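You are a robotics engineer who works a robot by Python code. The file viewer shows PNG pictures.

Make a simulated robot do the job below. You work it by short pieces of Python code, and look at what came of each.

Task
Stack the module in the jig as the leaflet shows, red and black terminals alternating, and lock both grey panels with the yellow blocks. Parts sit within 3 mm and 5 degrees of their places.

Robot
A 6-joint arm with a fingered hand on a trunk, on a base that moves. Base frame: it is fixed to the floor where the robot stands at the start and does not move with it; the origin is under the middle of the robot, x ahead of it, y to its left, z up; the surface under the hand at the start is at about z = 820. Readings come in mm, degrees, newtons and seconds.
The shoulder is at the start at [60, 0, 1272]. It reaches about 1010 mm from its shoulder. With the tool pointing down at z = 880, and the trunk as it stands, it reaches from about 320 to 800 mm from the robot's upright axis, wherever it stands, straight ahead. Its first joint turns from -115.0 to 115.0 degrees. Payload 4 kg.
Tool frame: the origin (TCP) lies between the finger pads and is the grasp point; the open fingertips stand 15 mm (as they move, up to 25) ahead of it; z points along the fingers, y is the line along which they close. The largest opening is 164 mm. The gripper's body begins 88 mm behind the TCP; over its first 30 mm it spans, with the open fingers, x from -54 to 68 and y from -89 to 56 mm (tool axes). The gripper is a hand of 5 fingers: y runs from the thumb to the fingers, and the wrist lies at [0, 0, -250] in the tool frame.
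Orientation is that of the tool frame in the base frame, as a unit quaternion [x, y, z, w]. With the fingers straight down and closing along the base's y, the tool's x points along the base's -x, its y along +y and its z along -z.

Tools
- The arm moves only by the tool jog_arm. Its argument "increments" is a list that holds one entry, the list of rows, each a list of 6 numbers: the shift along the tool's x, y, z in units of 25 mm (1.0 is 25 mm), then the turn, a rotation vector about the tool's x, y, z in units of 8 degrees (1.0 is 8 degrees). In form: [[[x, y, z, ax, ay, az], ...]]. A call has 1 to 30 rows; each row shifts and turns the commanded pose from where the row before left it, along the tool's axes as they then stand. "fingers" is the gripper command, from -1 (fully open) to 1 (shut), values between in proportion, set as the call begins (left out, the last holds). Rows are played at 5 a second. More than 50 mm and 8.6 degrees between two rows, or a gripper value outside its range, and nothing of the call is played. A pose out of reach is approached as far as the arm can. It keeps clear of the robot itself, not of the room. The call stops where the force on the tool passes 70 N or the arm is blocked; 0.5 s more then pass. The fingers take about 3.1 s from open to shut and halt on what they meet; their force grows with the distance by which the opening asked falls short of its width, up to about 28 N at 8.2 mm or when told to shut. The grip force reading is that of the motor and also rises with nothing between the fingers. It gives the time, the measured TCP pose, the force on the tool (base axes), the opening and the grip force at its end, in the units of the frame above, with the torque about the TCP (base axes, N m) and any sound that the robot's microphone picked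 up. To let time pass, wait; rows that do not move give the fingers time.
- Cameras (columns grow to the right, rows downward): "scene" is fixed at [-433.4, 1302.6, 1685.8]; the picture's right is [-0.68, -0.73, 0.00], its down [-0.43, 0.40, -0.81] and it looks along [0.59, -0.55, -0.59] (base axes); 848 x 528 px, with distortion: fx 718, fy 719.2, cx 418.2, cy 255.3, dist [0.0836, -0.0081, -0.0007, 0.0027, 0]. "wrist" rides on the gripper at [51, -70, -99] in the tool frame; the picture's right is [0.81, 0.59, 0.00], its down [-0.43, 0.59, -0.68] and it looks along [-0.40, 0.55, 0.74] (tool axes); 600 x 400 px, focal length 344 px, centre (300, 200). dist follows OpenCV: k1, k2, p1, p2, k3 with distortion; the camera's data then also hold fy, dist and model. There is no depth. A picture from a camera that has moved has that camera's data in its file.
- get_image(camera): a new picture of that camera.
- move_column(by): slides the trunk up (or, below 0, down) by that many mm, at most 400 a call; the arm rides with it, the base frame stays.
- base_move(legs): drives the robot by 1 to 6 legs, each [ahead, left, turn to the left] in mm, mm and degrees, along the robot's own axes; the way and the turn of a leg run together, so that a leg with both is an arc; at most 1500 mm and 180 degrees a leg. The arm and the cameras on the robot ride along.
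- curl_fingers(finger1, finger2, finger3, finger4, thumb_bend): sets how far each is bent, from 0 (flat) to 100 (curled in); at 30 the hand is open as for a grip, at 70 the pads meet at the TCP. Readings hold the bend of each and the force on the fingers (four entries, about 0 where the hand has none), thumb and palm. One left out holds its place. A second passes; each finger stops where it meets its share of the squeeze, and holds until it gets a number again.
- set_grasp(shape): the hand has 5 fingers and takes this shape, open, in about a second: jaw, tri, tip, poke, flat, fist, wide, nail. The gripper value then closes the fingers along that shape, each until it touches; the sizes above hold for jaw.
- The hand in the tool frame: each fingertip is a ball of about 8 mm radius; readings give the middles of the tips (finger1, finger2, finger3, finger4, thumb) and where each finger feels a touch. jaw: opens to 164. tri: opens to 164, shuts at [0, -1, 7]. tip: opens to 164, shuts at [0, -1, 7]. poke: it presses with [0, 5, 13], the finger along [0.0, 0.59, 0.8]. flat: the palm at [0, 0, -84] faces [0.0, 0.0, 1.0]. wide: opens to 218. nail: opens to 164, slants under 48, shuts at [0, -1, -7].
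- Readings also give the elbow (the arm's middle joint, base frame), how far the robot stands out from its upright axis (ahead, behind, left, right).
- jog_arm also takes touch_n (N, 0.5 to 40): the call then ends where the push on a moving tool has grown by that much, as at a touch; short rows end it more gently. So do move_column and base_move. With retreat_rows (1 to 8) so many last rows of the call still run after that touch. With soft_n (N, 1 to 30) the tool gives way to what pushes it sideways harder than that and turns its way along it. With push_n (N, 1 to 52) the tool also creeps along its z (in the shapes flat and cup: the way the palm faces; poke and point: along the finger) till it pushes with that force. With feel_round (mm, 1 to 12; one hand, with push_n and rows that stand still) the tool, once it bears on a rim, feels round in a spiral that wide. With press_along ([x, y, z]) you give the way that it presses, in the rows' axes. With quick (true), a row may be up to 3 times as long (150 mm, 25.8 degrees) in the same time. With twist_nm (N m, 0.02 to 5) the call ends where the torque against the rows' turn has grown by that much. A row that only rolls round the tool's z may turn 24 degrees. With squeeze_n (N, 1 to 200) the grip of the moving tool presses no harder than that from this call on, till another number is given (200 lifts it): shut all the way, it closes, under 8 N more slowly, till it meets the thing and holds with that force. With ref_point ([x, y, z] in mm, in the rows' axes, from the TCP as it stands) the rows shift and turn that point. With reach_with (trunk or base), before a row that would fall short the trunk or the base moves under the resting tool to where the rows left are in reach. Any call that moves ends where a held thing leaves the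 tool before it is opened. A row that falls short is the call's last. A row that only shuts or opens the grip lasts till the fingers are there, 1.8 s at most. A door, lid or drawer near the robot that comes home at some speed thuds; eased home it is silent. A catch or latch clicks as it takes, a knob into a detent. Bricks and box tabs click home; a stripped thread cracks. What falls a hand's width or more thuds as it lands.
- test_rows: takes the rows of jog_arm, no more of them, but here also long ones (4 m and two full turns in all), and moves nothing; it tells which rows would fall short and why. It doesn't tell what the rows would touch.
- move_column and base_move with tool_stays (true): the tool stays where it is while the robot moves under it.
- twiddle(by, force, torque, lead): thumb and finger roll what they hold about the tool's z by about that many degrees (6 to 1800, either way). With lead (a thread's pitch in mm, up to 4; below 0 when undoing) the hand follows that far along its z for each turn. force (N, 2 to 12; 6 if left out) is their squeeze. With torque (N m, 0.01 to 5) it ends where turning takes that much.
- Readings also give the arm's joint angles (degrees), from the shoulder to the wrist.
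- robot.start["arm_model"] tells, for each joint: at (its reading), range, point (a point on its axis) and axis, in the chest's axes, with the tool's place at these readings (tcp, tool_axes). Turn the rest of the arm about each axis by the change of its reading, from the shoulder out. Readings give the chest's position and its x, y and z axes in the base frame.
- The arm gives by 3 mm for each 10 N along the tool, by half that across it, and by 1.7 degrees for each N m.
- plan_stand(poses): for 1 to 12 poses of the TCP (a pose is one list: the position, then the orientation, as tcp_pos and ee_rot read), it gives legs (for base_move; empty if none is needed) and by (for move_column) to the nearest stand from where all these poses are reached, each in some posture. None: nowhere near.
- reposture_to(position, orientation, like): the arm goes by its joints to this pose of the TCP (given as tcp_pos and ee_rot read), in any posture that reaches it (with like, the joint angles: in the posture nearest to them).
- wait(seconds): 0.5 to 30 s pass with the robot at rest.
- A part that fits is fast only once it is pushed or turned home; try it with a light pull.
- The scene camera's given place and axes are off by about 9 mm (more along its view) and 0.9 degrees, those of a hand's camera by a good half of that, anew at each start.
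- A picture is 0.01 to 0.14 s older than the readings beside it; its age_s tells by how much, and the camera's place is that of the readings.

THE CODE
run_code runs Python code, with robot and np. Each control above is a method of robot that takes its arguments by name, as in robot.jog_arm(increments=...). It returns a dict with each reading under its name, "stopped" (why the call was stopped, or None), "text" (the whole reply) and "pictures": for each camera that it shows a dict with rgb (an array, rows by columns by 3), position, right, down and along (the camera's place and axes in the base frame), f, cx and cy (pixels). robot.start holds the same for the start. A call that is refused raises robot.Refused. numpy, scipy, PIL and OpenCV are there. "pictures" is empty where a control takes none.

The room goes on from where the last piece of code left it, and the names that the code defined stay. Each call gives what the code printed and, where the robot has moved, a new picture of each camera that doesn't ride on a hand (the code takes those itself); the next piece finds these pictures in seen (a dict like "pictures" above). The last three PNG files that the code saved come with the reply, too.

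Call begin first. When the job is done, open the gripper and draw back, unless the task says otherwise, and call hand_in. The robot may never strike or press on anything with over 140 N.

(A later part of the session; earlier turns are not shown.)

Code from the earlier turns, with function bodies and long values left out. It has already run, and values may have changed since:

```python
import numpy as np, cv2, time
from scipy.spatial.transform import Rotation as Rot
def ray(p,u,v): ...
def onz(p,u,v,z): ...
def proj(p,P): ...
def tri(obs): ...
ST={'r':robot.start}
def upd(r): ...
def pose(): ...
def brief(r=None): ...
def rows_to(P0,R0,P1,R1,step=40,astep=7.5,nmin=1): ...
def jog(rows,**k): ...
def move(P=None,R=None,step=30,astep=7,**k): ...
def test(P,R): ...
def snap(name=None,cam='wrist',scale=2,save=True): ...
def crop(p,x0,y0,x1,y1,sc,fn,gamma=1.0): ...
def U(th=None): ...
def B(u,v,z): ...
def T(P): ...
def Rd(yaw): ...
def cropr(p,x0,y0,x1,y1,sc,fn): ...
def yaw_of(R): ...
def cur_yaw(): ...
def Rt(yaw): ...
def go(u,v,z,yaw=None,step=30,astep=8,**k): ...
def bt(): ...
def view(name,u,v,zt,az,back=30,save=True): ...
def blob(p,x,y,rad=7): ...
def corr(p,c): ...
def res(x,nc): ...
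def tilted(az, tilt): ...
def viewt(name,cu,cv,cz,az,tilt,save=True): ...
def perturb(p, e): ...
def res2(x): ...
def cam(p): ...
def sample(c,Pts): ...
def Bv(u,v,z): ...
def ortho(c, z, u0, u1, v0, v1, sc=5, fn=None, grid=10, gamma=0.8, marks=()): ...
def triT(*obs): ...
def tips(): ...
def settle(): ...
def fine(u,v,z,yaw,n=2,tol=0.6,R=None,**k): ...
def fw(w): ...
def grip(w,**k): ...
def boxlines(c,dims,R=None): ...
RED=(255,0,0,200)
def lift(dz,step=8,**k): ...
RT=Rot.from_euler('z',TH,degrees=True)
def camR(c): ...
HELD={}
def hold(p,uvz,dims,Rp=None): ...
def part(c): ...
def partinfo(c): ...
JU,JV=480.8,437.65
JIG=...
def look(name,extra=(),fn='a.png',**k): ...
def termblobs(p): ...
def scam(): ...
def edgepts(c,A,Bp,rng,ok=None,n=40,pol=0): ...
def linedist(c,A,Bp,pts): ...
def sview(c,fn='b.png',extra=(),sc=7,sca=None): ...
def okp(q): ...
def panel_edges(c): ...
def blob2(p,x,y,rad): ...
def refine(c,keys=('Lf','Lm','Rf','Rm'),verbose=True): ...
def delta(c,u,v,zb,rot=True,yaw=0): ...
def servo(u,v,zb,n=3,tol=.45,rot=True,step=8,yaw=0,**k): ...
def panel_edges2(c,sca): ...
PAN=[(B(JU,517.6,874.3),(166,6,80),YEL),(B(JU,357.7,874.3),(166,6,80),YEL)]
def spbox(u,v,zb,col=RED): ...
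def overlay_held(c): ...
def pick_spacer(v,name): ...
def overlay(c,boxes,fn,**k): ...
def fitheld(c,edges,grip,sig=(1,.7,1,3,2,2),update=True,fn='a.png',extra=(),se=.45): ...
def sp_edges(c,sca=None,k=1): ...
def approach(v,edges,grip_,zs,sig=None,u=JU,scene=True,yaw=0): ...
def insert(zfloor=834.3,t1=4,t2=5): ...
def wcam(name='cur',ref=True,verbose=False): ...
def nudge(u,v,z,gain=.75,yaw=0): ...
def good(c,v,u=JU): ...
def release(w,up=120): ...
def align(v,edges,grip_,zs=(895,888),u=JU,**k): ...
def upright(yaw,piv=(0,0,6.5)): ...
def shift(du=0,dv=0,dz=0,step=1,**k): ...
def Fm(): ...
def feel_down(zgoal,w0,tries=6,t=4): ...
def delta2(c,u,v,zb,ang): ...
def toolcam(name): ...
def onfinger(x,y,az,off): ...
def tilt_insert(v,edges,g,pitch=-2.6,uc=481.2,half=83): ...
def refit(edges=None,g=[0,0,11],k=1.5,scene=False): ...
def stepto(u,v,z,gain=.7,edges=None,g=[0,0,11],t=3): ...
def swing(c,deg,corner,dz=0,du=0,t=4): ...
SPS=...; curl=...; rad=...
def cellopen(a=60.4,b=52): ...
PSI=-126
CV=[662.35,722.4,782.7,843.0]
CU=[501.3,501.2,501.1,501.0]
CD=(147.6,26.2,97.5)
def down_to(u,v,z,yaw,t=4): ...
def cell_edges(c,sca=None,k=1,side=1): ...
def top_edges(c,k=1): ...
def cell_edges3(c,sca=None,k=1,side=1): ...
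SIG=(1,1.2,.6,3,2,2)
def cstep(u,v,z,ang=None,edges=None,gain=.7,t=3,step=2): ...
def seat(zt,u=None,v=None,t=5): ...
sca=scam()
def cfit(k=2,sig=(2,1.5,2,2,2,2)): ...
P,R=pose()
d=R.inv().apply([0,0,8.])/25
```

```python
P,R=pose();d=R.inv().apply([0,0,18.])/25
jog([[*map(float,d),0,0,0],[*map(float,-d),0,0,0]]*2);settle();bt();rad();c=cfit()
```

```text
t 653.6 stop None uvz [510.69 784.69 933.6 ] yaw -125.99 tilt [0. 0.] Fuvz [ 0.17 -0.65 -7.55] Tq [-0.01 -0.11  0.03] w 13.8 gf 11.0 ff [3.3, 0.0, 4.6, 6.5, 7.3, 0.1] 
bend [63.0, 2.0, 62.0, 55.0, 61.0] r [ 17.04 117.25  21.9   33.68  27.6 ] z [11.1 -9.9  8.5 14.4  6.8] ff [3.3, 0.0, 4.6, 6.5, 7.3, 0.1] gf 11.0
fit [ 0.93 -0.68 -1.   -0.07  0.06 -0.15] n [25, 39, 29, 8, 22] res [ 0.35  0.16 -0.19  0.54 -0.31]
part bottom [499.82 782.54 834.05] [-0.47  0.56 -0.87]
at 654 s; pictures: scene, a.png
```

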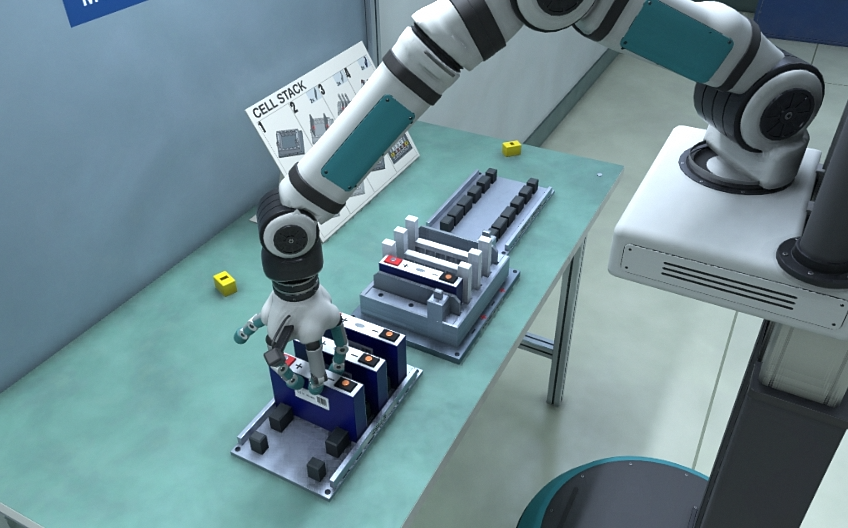

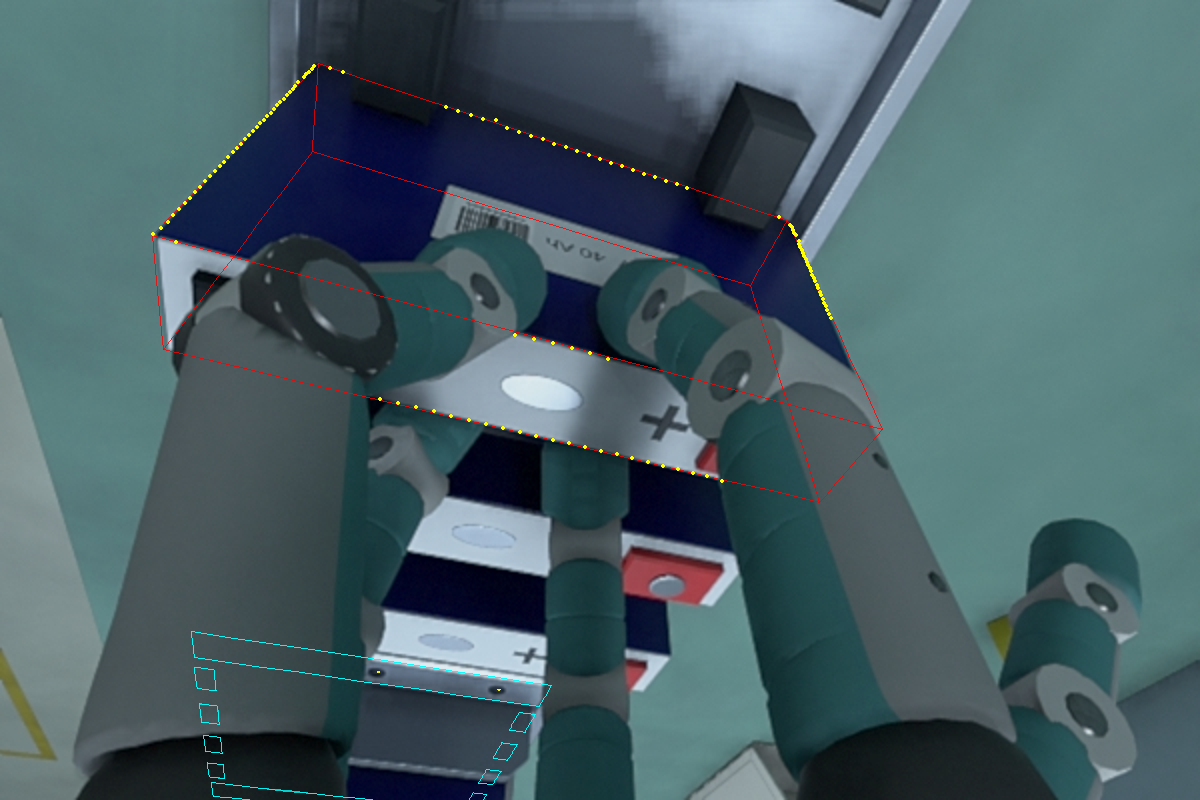

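```python
def smooth(u,v,z,yaw=None,vmax=9,wmax=3.5,**k):
    P0,R_=pose();y0=cur_yaw();dy=0 if yaw is None else yaw-y0
    D=B(u,v,z)-P0;n=int(max(4,np.ceil(np.linalg.norm(D)/vmax*np.pi/2),np.ceil(abs(dy)/wmax*np.pi/2)))
    nseg=int(np.ceil(n/30));n=min(30,int(np.ceil(n/nseg)))
    Pa,Ra=P0,R_
    for sg in range(nseg):
        rows=[]
        for i in range(1,n+1):
            s_=(sg+(1-np.cos(np.pi*i/n))/2)/nseg;Pb=P0+D*s_;Rb=Rot.from_euler('z',dy*s_,degrees=True)*R_
            rows+=rows_to(Pa,Ra,Pb,Rb,step=45,astep=8.5);Pa,Ra=Pb,Rb
        r=jog(rows,**k)
        if r['stopped']: print('STOPPED',r['stopped']);return r
    return r
Pn=T(pose()[0]);smooth(Pn[0],Pn[1],1068,vmax=7);settle();bt();rad();c=cfit()
if ST['r']['force'][2]<-6:
    smooth(491.5,418,1068,vmax=11);settle();bt();rad()
    c=wcam();fitheld(c,cell_edges(c,k=2),[0,0,40],sig=SIG);sview(c,extra=SPS)
```

```text
t 660.8 stop None uvz [ 510.3   783.55 1067.5 ] yaw -126.15 tilt [0.07 0.14] Fuvz [-0.36 -0.03 -7.98] Tq [ 0.01 -0.1  -0.01] w 13.4 gf 11.1 ff [3.5, 0.0, 4.7, 6.4, 7.7, 0.0] 
bend [63.0, 2.0, 62.0, 55.0, 61.0] r [ 17.04 117.25  23.67  33.68  27.6 ] z [11.1 -9.9  8.7 14.4  6.8] ff [3.5, 0.0, 4.7, 6.4, 7.7, 0.0] gf 11.1
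fit [ 0.03 -0.28 -0.61  1.38  0.7  -0.4 ] n [40, 40, 31, 7, 22] res [ 0.32  0.11 -0.28  0.79 -0.29]
part bottom [499.88 784.04 968.04] [ 0.96  1.23 -1.24]
t 672.5 stop None uvz [ 493.    417.86 1067.6 ] yaw -126.15 tilt [0.07 0.14] Fuvz [ 0.03  0.01 -7.99] Tq [-0.02 -0.06  0.02] w 12.9 gf 11.0 ff [3.4, 0.0, 4.6, 6.7, 7.6, 0.1] 
bend [63.0, 2.0, 62.0, 55.0, 61.0] r [ 16.16 117.25  23.67  33.68  27.6 ] z [10.7 -9.9  8.7 14.4  6.8] ff [3.4, 0.0, 4.6, 6.7, 7.6, 0.1] gf 11.0
fit [ 0.12  0.14 -0.41  0.27  0.33  0.09] n [40, 40, 32, 8, 21] res [ 0.29  0.1  -0.31  0.7  -0.46]
part bottom [481.11 419.08 966.24] [ 1.25  1.56 -1.29]
at 673 s; pictures: scene, a.png, b.png
```

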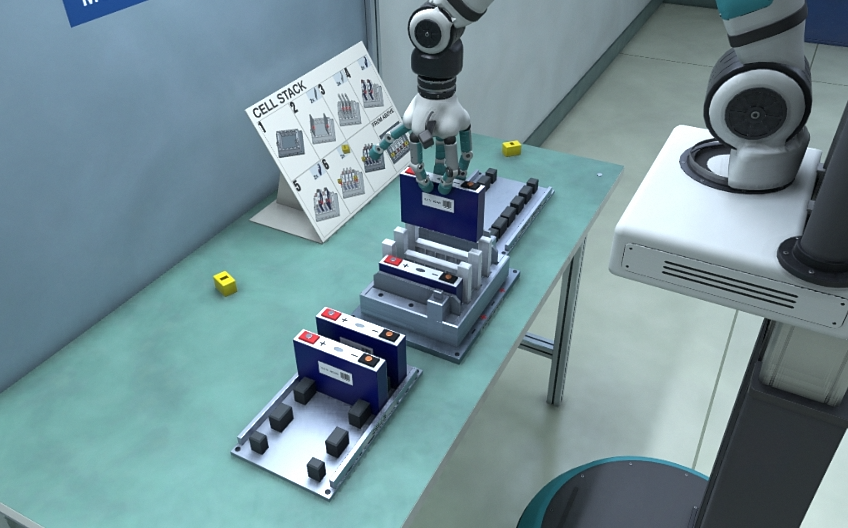

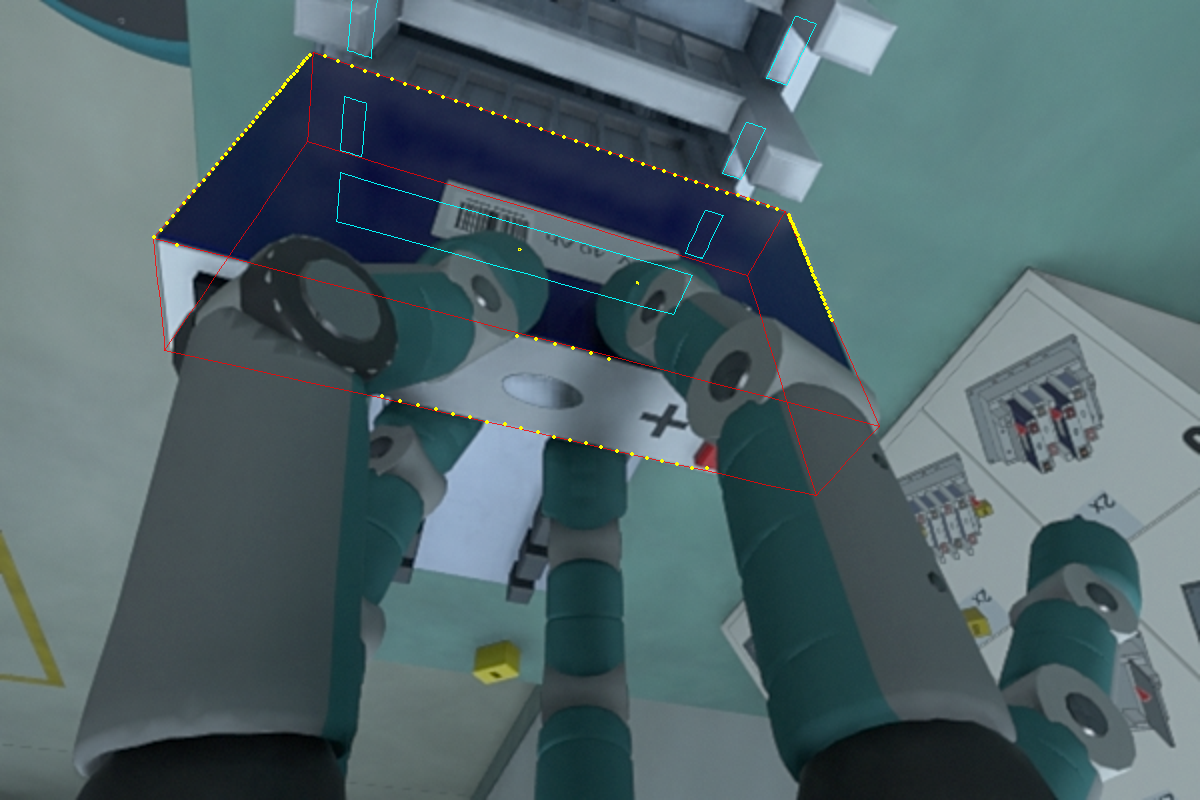

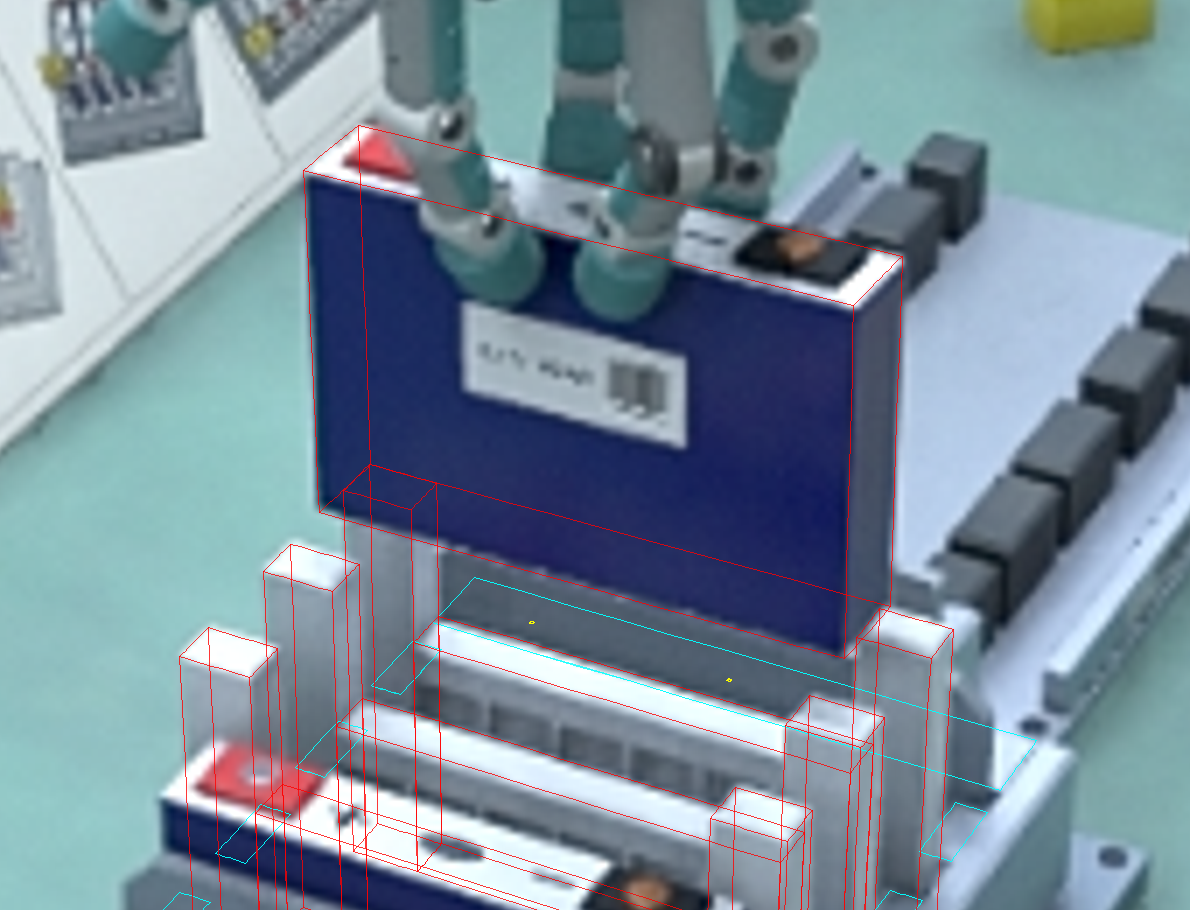

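```python
FREE=dict(HELD);VC=416.6
E4=lambda c,sca=None,k=1: cell_edges(c,k=k)
st,c=cstep(481,VC,961,[0,0,0],edges=E4,gain=1,step=1.5)
st,c=cstep(481,VC,957,[0,0,0],edges=E4,step=1.5)
st,c=cstep(481,VC,954,edges=E4,step=1.5)
b,a=partinfo(c)
if abs(b[1]-VC)<1.3 and abs(a[2])<.6:
    st,c=cstep(481,VC,943,edges=E4,step=1.2)
bt();rad();sview(c,extra=SPS)
```

```text
F [-0.27 -0.17 -7.29]  fit [-0.08 -0.07 -0.22  0.32  0.2   0.02] n [40, 39, 32, 8, 21] res [ 0.31  0.19 -0.28  0.62 -0.48]
part bottom [480.12 416.05 961.31] [0.07 0.16 0.19]
F [ 0.31  0.1  -7.28]  fit [-0.09 -0.05 -0.23  0.33  0.23  0.01] n [40, 39, 32, 8, 21] res [ 0.22  0.09 -0.27  0.72 -0.48]
part bottom [481.46 416.65 957.76] [-0.02  0.29  0.19]
F [-0.39 -0.08 -7.63]  fit [-0.09 -0.04 -0.23  0.37  0.35  0.01] n [40, 39, 32, 8, 21] res [ 0.31  0.19 -0.33  0.59 -0.56]
part bottom [480.01 416.55 953.43] [0.2  0.31 0.17]
F [-0.22  0.29 -7.48]  fit [-0.08 -0.02 -0.3   0.21  0.35  0.02] n [36, 40, 31, 8, 21] res [ 0.32  0.13 -0.28  0.79 -0.46]
part bottom [482.71 416.78 942.31] [-0.04  0.38  0.2 ]
t 680.0 stop None uvz [ 492.06  418.82 1043.2 ] yaw -124.68 tilt [ 1.55 -1.42] Fuvz [-0.22  0.29 -7.48] Tq [ 0.04 -0.03 -0.02] w 12.9 gf 11.4 ff [3.5, 0.1, 4.6, 6.7, 7.7, 0.1] 
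bend [63.0, 2.0, 61.0, 55.0, 61.0] r [ 16.16 117.25  23.67  33.68  27.6 ] z [10.7 -9.9  8.7 14.4  6.8] ff [3.5, 0.1, 4.6, 6.7, 7.7, 0.1] gf 11.4
at 680 s; pictures: scene, a.png, b.png
```

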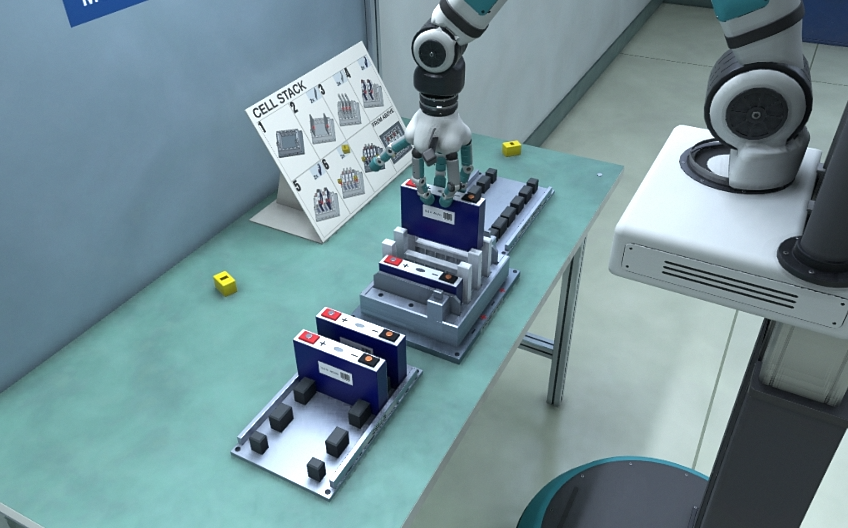

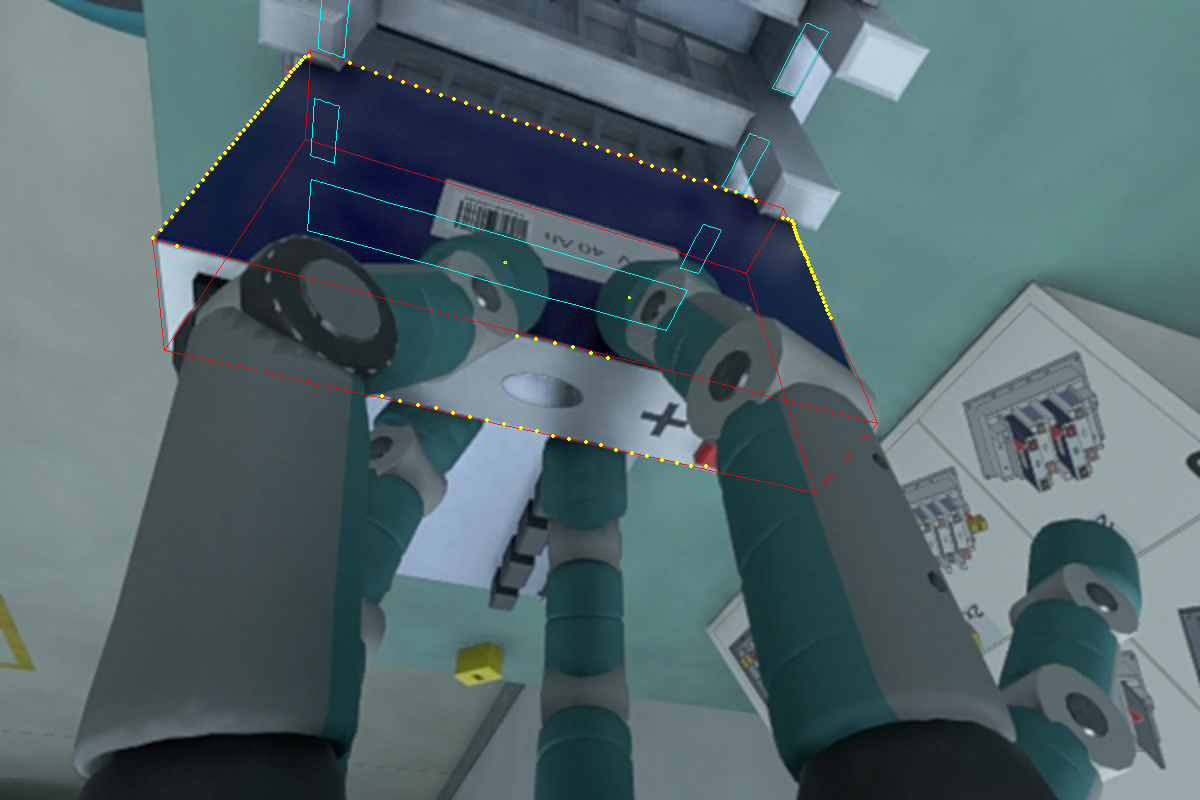

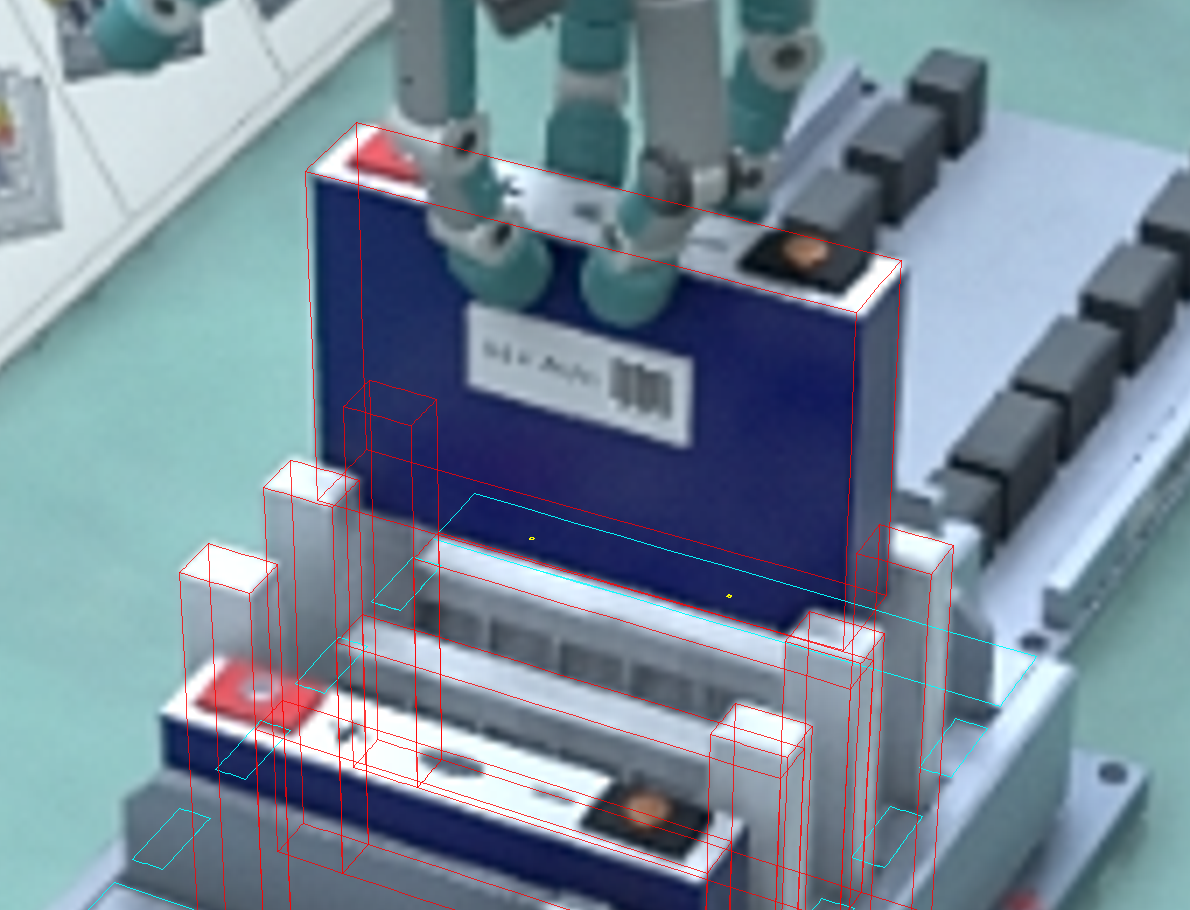

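```python
print(SIG, FREE, VC)
print(Fm()); bt(); tips()
c=refit(E4,[0,0,40])
```

```text
(1, 1.2, 0.6, 3, 2, 2) {'t': array([-12.39, -35.7 , 179.6 ]), 'R': Rotation.from_matrix(array([[ 0.94,  0.33,  0.02],
                            [ 0.23, -0.69,  0.69],
                            [ 0.24, -0.65, -0.72]])), 'dims': array([147.6,  26.2,  97.5])} 416.6
[ 0.21 -0.08 -7.9 ]
t 680.5 stop None uvz [ 492.06  418.82 1043.2 ] yaw -124.68 tilt [ 1.55 -1.42] Fuvz [ 0.21 -0.08 -7.9 ] Tq [ 0.02 -0.08  0.02] w 12.9 gf 11.3 ff [3.4, 0.1, 4.6, 6.7, 7.7, 0.2] 
fingers w 12.9 bend [63.0, 2.0, 61.0, 55.0, 61.0] tips [[15.6, -4.2, 10.7], [69.0, 94.8, -9.9], [-15.6, 17.8, 8.7], [-32.4, -9.2, 14.4], [-0.1, -27.6, 6.8]]
fit [-0.1  -0.03 -0.3   0.22  0.35  0.03] n [36, 39, 31, 8, 21] res [ 0.3   0.18 -0.29  0.82 -0.46]
part bottom [482.71 416.79 942.32] [-0.03  0.37  0.21]
at 681 s; pictures: scene, a.png
```

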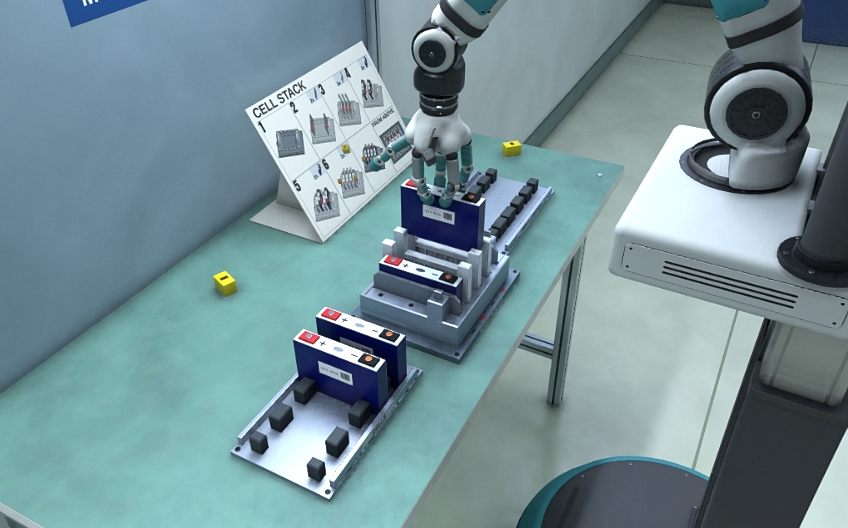

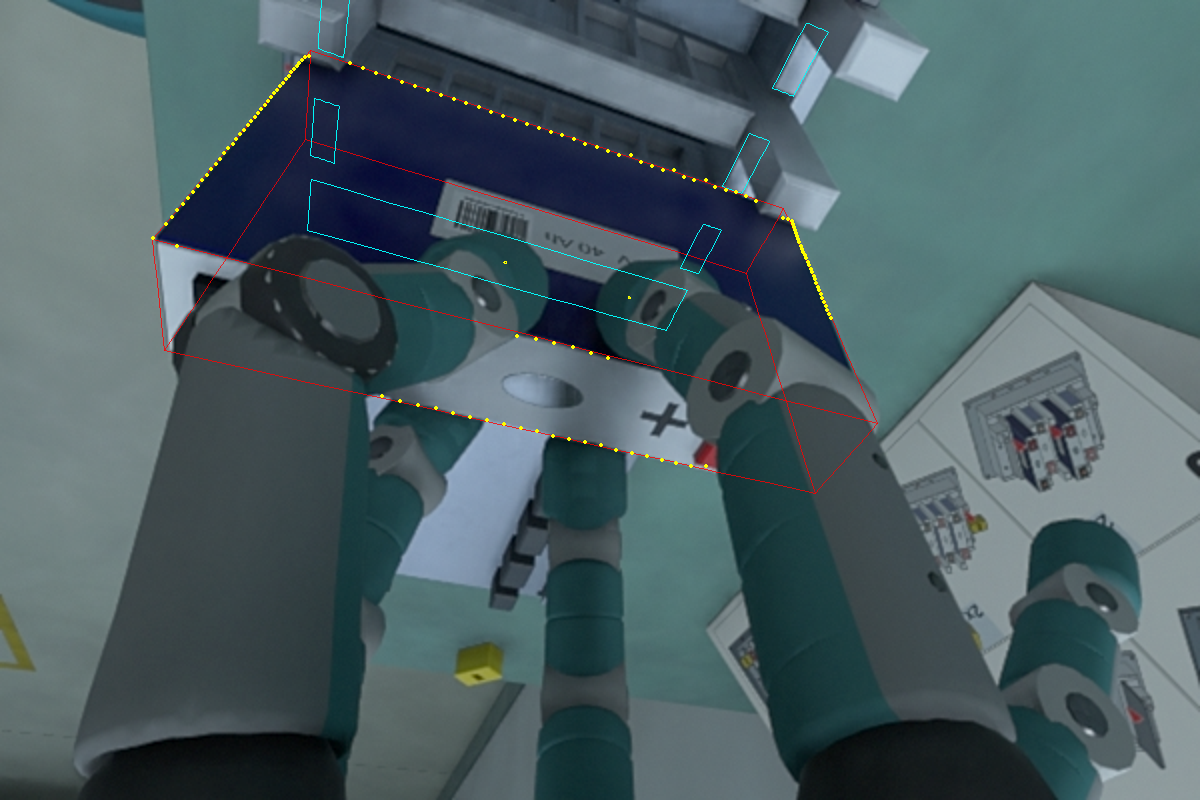

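```python
for z in (920,905,892):
    s,c=cstep(481,VC,z,edges=E4)
    bt()
    if s: break
```

```text
F [ 0.12  0.39 -7.71]  fit [-0.24 -0.2  -0.55  0.23  0.31  0.08] n [38, 35, 23, 8, 21] res [ 0.14  0.06  0.05  0.55 -0.44]
part bottom [481.86 417.39 919.21] [ 0.23 -0.18  0.19]
t 684.0 stop None uvz [ 489.63  419.13 1019.7 ] yaw -124.69 tilt [ 2.06 -1.13] Fuvz [ 0.12  0.39 -7.71] Tq [ 0.   -0.09 -0.03] w 12.9 gf 10.8 ff [3.4, 0.0, 4.6, 6.7, 7.7, 0.1] 
F [ 0.06 -0.01 -7.24]  fit [-0.33 -0.44 -0.86  0.74  0.19  0.01] n [38, 29, 20, 7, 22] res [ 0.03  0.05  0.1   0.16 -0.19]
part bottom [481.07 416.5  905.23] [ 0.71 -0.28  0.15]
t 686.4 stop None uvz [ 490.15  417.26 1006.7 ] yaw -124.69 tilt [ 2.06 -1.13] Fuvz [ 0.06 -0.01 -7.24] Tq [ 0.02 -0.09  0.01] w 12.9 gf 11.8 ff [3.4, 0.0, 4.6, 6.7, 7.7, 0.0] 
F [ 0.21 -0.2  -7.33]  fit [-0.29 -0.28 -0.79  0.97  0.17  0.2 ] n [11, 25, 18, 7, 22] res [-0.1  -0.07  0.07  0.24 -0.3 ]
part bottom [480.88 417.43 891.12] [ 1.02 -0.23  0.39]
t 688.7 stop None uvz [489.65 417.64 993.1 ] yaw -124.69 tilt [ 2.06 -1.13] Fuvz [ 0.21 -0.2  -7.33] Tq [ 0.01 -0.07 -0.01] w 12.9 gf 11.1 ff [3.5, 0.1, 4.7, 6.7, 7.6, 0.0]
at 689 s; pictures: scene, a.png
```

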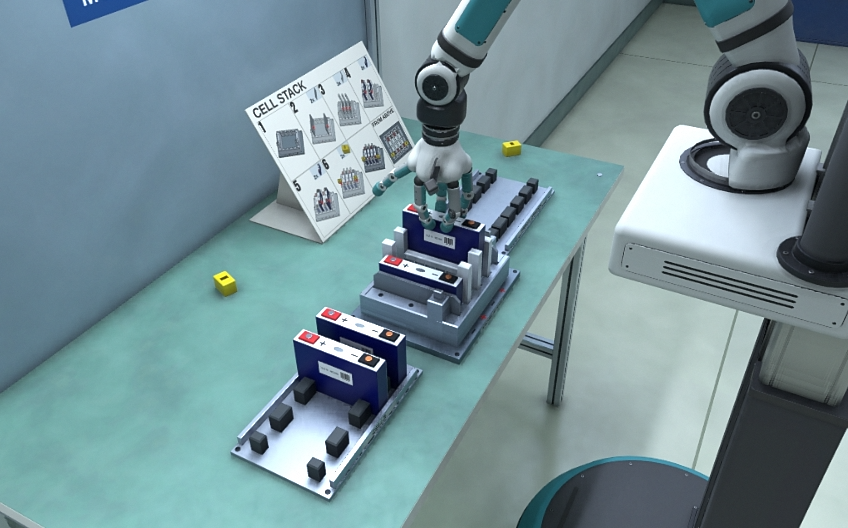

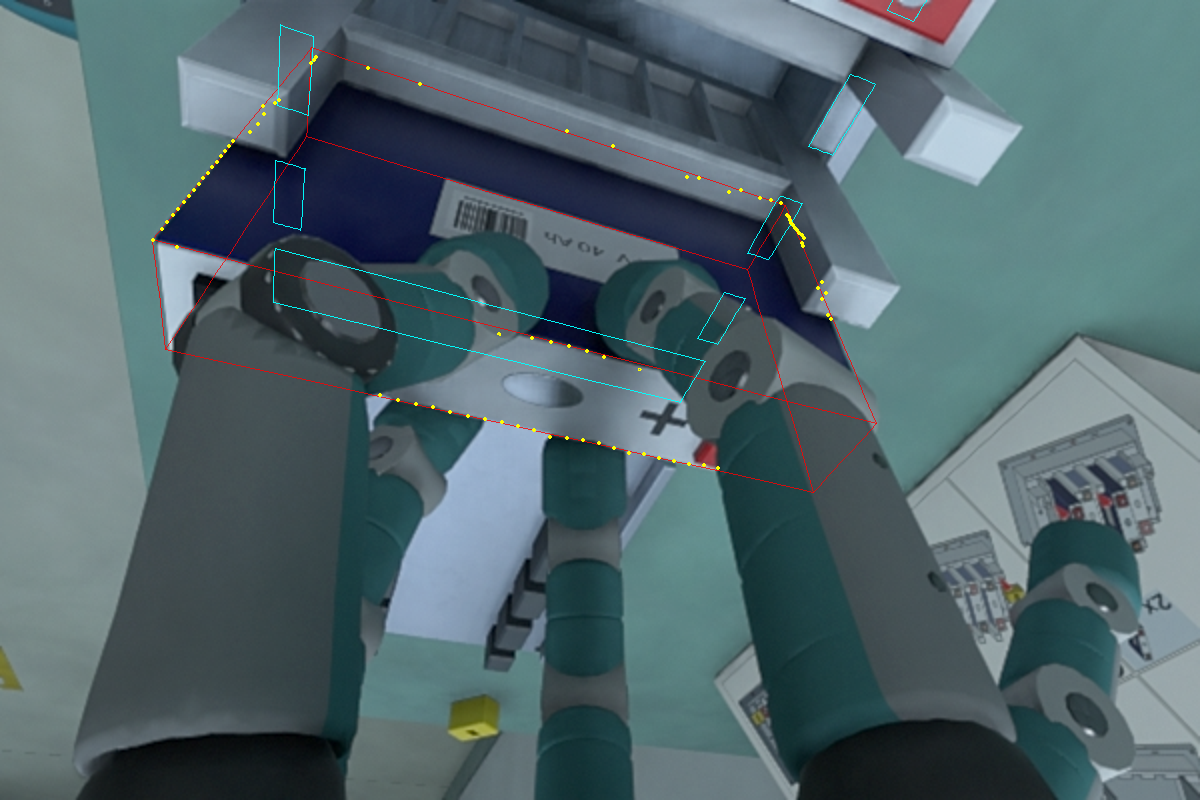

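```python
for z in (983,975,968,955,945):
    Pn=T(pose()[0]); r=shift((489.8-Pn[0])*.6,(417.3-Pn[1])*.6,z-Pn[2],step=2,touch_n=3); settle(); bt()
    if r['stopped']: break
snap('cur')
```

```text
t 690.7 stop None uvz [490.15 417.26 983.1 ] yaw -124.69 tilt [ 2.06 -1.13] Fuvz [ 0.05 -0.14 -7.55] Tq [ 0.06 -0.06  0.  ] w 12.8 gf 11.4 ff [3.4, 0.0, 4.6, 6.7, 7.6, 0.0] 
t 692.6 stop None uvz [488.57 417.9  974.3 ] yaw -124.69 tilt [ 2.06 -1.13] Fuvz [ 0.11  0.22 -7.58] Tq [-0.   -0.06 -0.01] w 12.8 gf 11.3 ff [3.4, 0.0, 4.6, 6.8, 7.6, 0.0] 
t 694.3 stop None uvz [490.25 418.17 968.1 ] yaw -124.69 tilt [ 2.06 -1.13] Fuvz [ 0.4   0.93 -7.56] Tq [ 0.04 -0.08 -0.05] w 12.8 gf 11.2 ff [3.4, 0.0, 4.6, 6.4, 8.3, 0.0] 
t 696.6 stop None uvz [489.5 416.  955.8] yaw -124.78 tilt [ 2.06 -1.14] Fuvz [ 0.17  3.   -6.96] Tq [ 0.03 -0.05 -0.08] w 12.8 gf 11.5 ff [3.7, 0.0, 4.3, 6.1, 9.2, 0.0] 
t 698.7 stop None uvz [489.67 416.79 945.4 ] yaw -124.69 tilt [ 1.99 -1.28] Fuvz [ 0.12  0.49 -7.3 ] Tq [ 0.02 -0.05 -0.01] w 12.9 gf 11.8 ff [3.2, 0.0, 4.6, 6.5, 8.1, 0.0]
at 699 s; pictures: scene, cur.png
```

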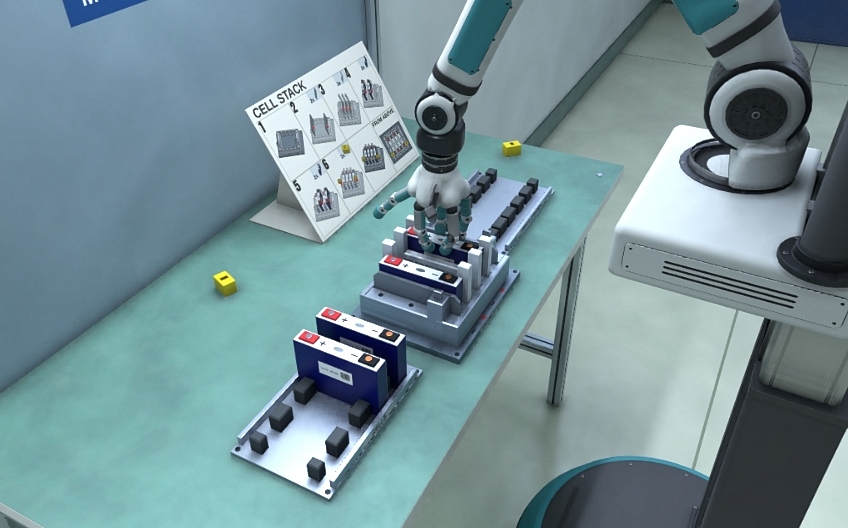

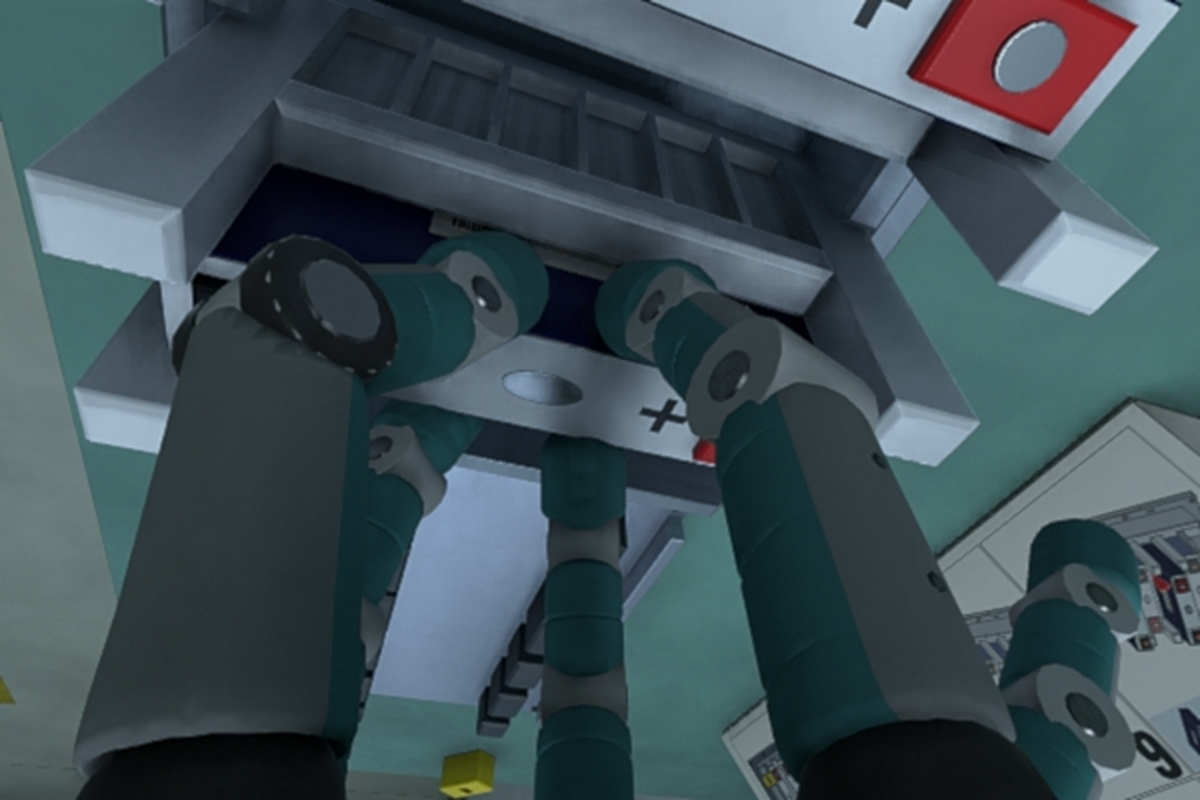

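```python
for i in range(3):
    r=shift(0,0.2,-6,step=1.2,touch_n=5);F=Fm();bt()
    if r['stopped'] or F[2]>-3: break
tips()
```

```text
t 700.6 stop None uvz [489.67 417.1  939.8 ] yaw -124.69 tilt [ 2.06 -1.13] Fuvz [ 0.11  0.08 -7.64] Tq [ 0.   -0.09 -0.01] w 12.9 gf 10.8 ff [3.4, 0.0, 4.7, 6.5, 8.1, 0.0] 
t 702.6 stop None uvz [490.72 417.38 936.6 ] yaw -124.69 tilt [ 1.99 -1.28] Fuvz [-0.14 -0.03 -5.93] Tq [ 0.01 -0.07 -0.04] w 12.5 gf 11.3 ff [3.8, 0.0, 4.9, 6.9, 7.9, 0.0] 
fingers w 12.5 bend [64.0, 2.0, 62.0, 55.0, 61.0] tips [[15.6, -4.2, 10.7], [69.0, 94.8, -9.9], [-15.6, 17.8, 8.7], [-32.4, -9.2, 14.4], [0.8, -26.7, 7.0]]
at 703 s; pictures: scene
```

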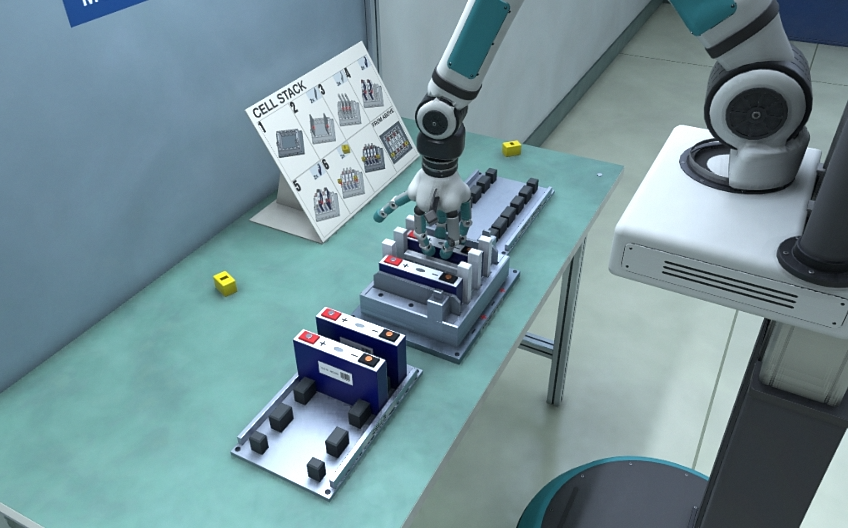

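```python
r=shift(-0.5,0,-4,step=.8,touch_n=6);print(r['stopped'],T(r['tcp_pos']),T(np.array(r['force'])));F=Fm();bt();tips()
```

```text
stopped in row 5: the force on the tool changed by as much as was asked; the commanded pose now lies on the row's line, as far along as the tool got [490.78 417.25 936.5 ] [-0.35 -0.09 -5.3 ]
t 704.7 stop None uvz [490.78 417.25 936.5 ] yaw -124.69 tilt [ 1.99 -1.28] Fuvz [-0.96 -0.06 -5.09] Tq [-0.02 -0.07  0.01] w 12.4 gf 12.2 ff [3.8, 0.0, 5.1, 6.9, 8.0, 0.0] 
fingers w 12.4 bend [64.0, 2.0, 62.0, 55.0, 61.0] tips [[15.6, -4.2, 10.7], [69.0, 94.8, -9.9], [-15.6, 17.8, 8.7], [-32.4, -9.2, 14.4], [0.8, -26.7, 7.0]]
at 705 s; pictures: scene
```

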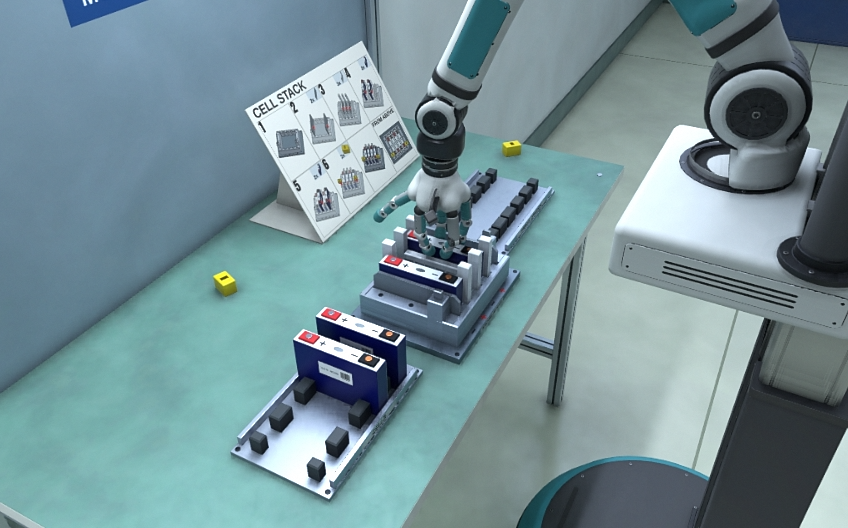

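```python
cellopen(61,53);settle();bt();tips()
cellopen(60.4,52);settle();bt();tips()
r=lift(24,step=4,touch_n=4);print(r['stopped']);bt()
if not r['stopped']:
    r=lift(60,step=10,touch_n=5);print(r['stopped']);settle();bt()
c=wcam();
CELLB=lambda v:(B(481,v,834.3+CD[2]/2),CD,RED,RT)
overlay(c,[CELLB(VC),CELLB(500.65)]+JIG,'a.png')
```

```text
t 706.4 stop None uvz [489.96 417.64 936.9 ] yaw -124.69 tilt [ 1.91 -1.06] Fuvz [-0.14 -0.06 -0.07] Tq [ 0.01  0.01 -0.01] w 27.9 gf 0.2 ff [0.1, 0.0, 0.0, 0.0, 0.0, 0.0] 
fingers w 27.9 bend [61.0, 2.0, 61.0, 53.0, 53.0] tips [[25.2, -8.2, 6.8], [69.0, 94.8, -9.9], [-15.4, 20.8, 7.2], [-41.7, -12.7, 7.1], [-0.7, -42.9, 7.3]]
t 707.7 stop None uvz [489.96 417.64 936.9 ] yaw -124.69 tilt [ 1.91 -1.06] Fuvz [0.18 0.36 0.03] Tq [ 0.01  0.02 -0.03] w 30.0 gf 0.0 ff [0.0, 0.0, 0.0, 0.0, 0.0, 0.1] 
fingers w 30.0 bend [60.0, 2.0, 60.0, 52.0, 52.0] tips [[27.0, -9.1, 7.0], [69.0, 94.8, -9.9], [-17.5, 22.9, 7.0], [-42.9, -13.6, 5.5], [0.2, -44.9, 7.0]]
None
t 709.3 stop None uvz [488.35 417.56 959.3 ] yaw -124.69 tilt [ 1.91 -1.06] Fuvz [ 0.79  0.15 -0.4 ] Tq [ 0.01 -0.    0.04] w 30.0 gf 0.0 ff [0.1, 0.0, 0.0, 0.0, 0.0, 0.0] 
None
t 712.7 stop None uvz [ 488.4   415.85 1020.3 ] yaw -124.69 tilt [ 1.91 -1.06] Fuvz [ 0.3   0.37 -0.01] Tq [-0.   -0.01 -0.04] w 30.0 gf 0.2 ff [0.0, 0.1, 0.0, 0.0, 0.0, 0.0]
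at 713 s; pictures: scene, a.png
```

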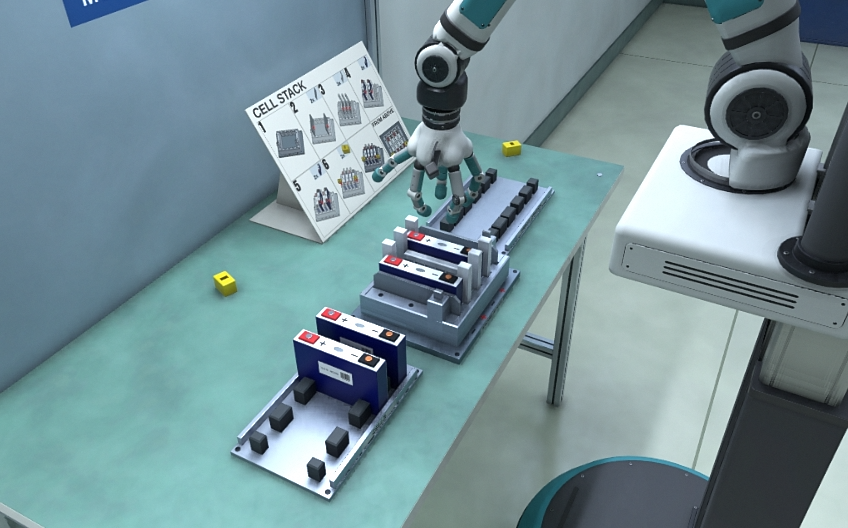

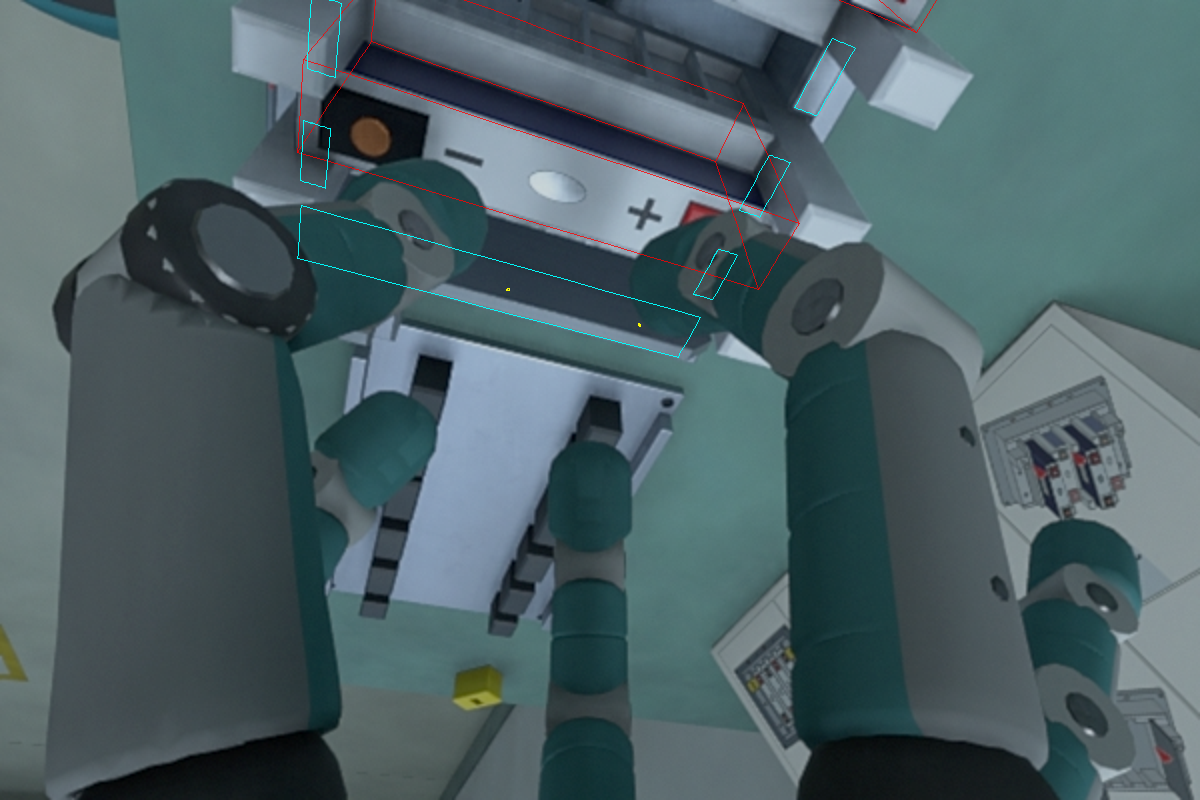

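```python
print(CU,CV)
go(489,416,1075);go(491.3,662.35,1075,54);settle();bt();print(ST['r']['joint angles'])
go(491.3,662.35,965,54,step=15);fine(491.3,662.35,965,54);bt();tips()
c=wcam(ref=False)
R180=RT*Rot.from_euler('z',180,degrees=True)
hold('cur',(501.3,662.35,876.95),CD,R180)
overlay(c,[(B(501.3,662.35,876.95),CD,RED,R180),(B(501.2,722.4,876.95),CD,RED,R180)],'a.png')
```

```text
[501.3, 501.2, 501.1, 501.0] [662.35, 722.4, 782.7, 843.0]
t 719.1 stop None uvz [ 492.96  663.77 1076.  ] yaw 54.07 tilt [-0.11 -0.03] Fuvz [ 0.08  0.23 -0.1 ] Tq [ 0.01 -0.   -0.02] w 30.0 gf 0.2 ff [0.0, 0.1, 0.1, 0.1, 0.1, 0.0] 
[-34.5, 27.8, 0.0, 103.8, 0.1, 48.4, -110.2]
t 723.5 stop None uvz [491.2  661.73 965.  ] yaw 54.07 tilt [-0.11 -0.03] Fuvz [-0.15 -0.1  -0.08] Tq [-0.02 -0.    0.  ] w 30.0 gf 0.0 ff [0.0, 0.0, 0.0, 0.0, 0.0, 0.1] 
fingers w 30.0 bend [60.0, 1.0, 60.0, 52.0, 52.0] tips [[27.0, -9.1, 7.0], [69.0, 94.8, -9.9], [-17.5, 22.9, 7.0], [-42.9, -13.6, 5.5], [0.2, -44.9, 7.0]]
at 724 s; pictures: scene, a.png
```

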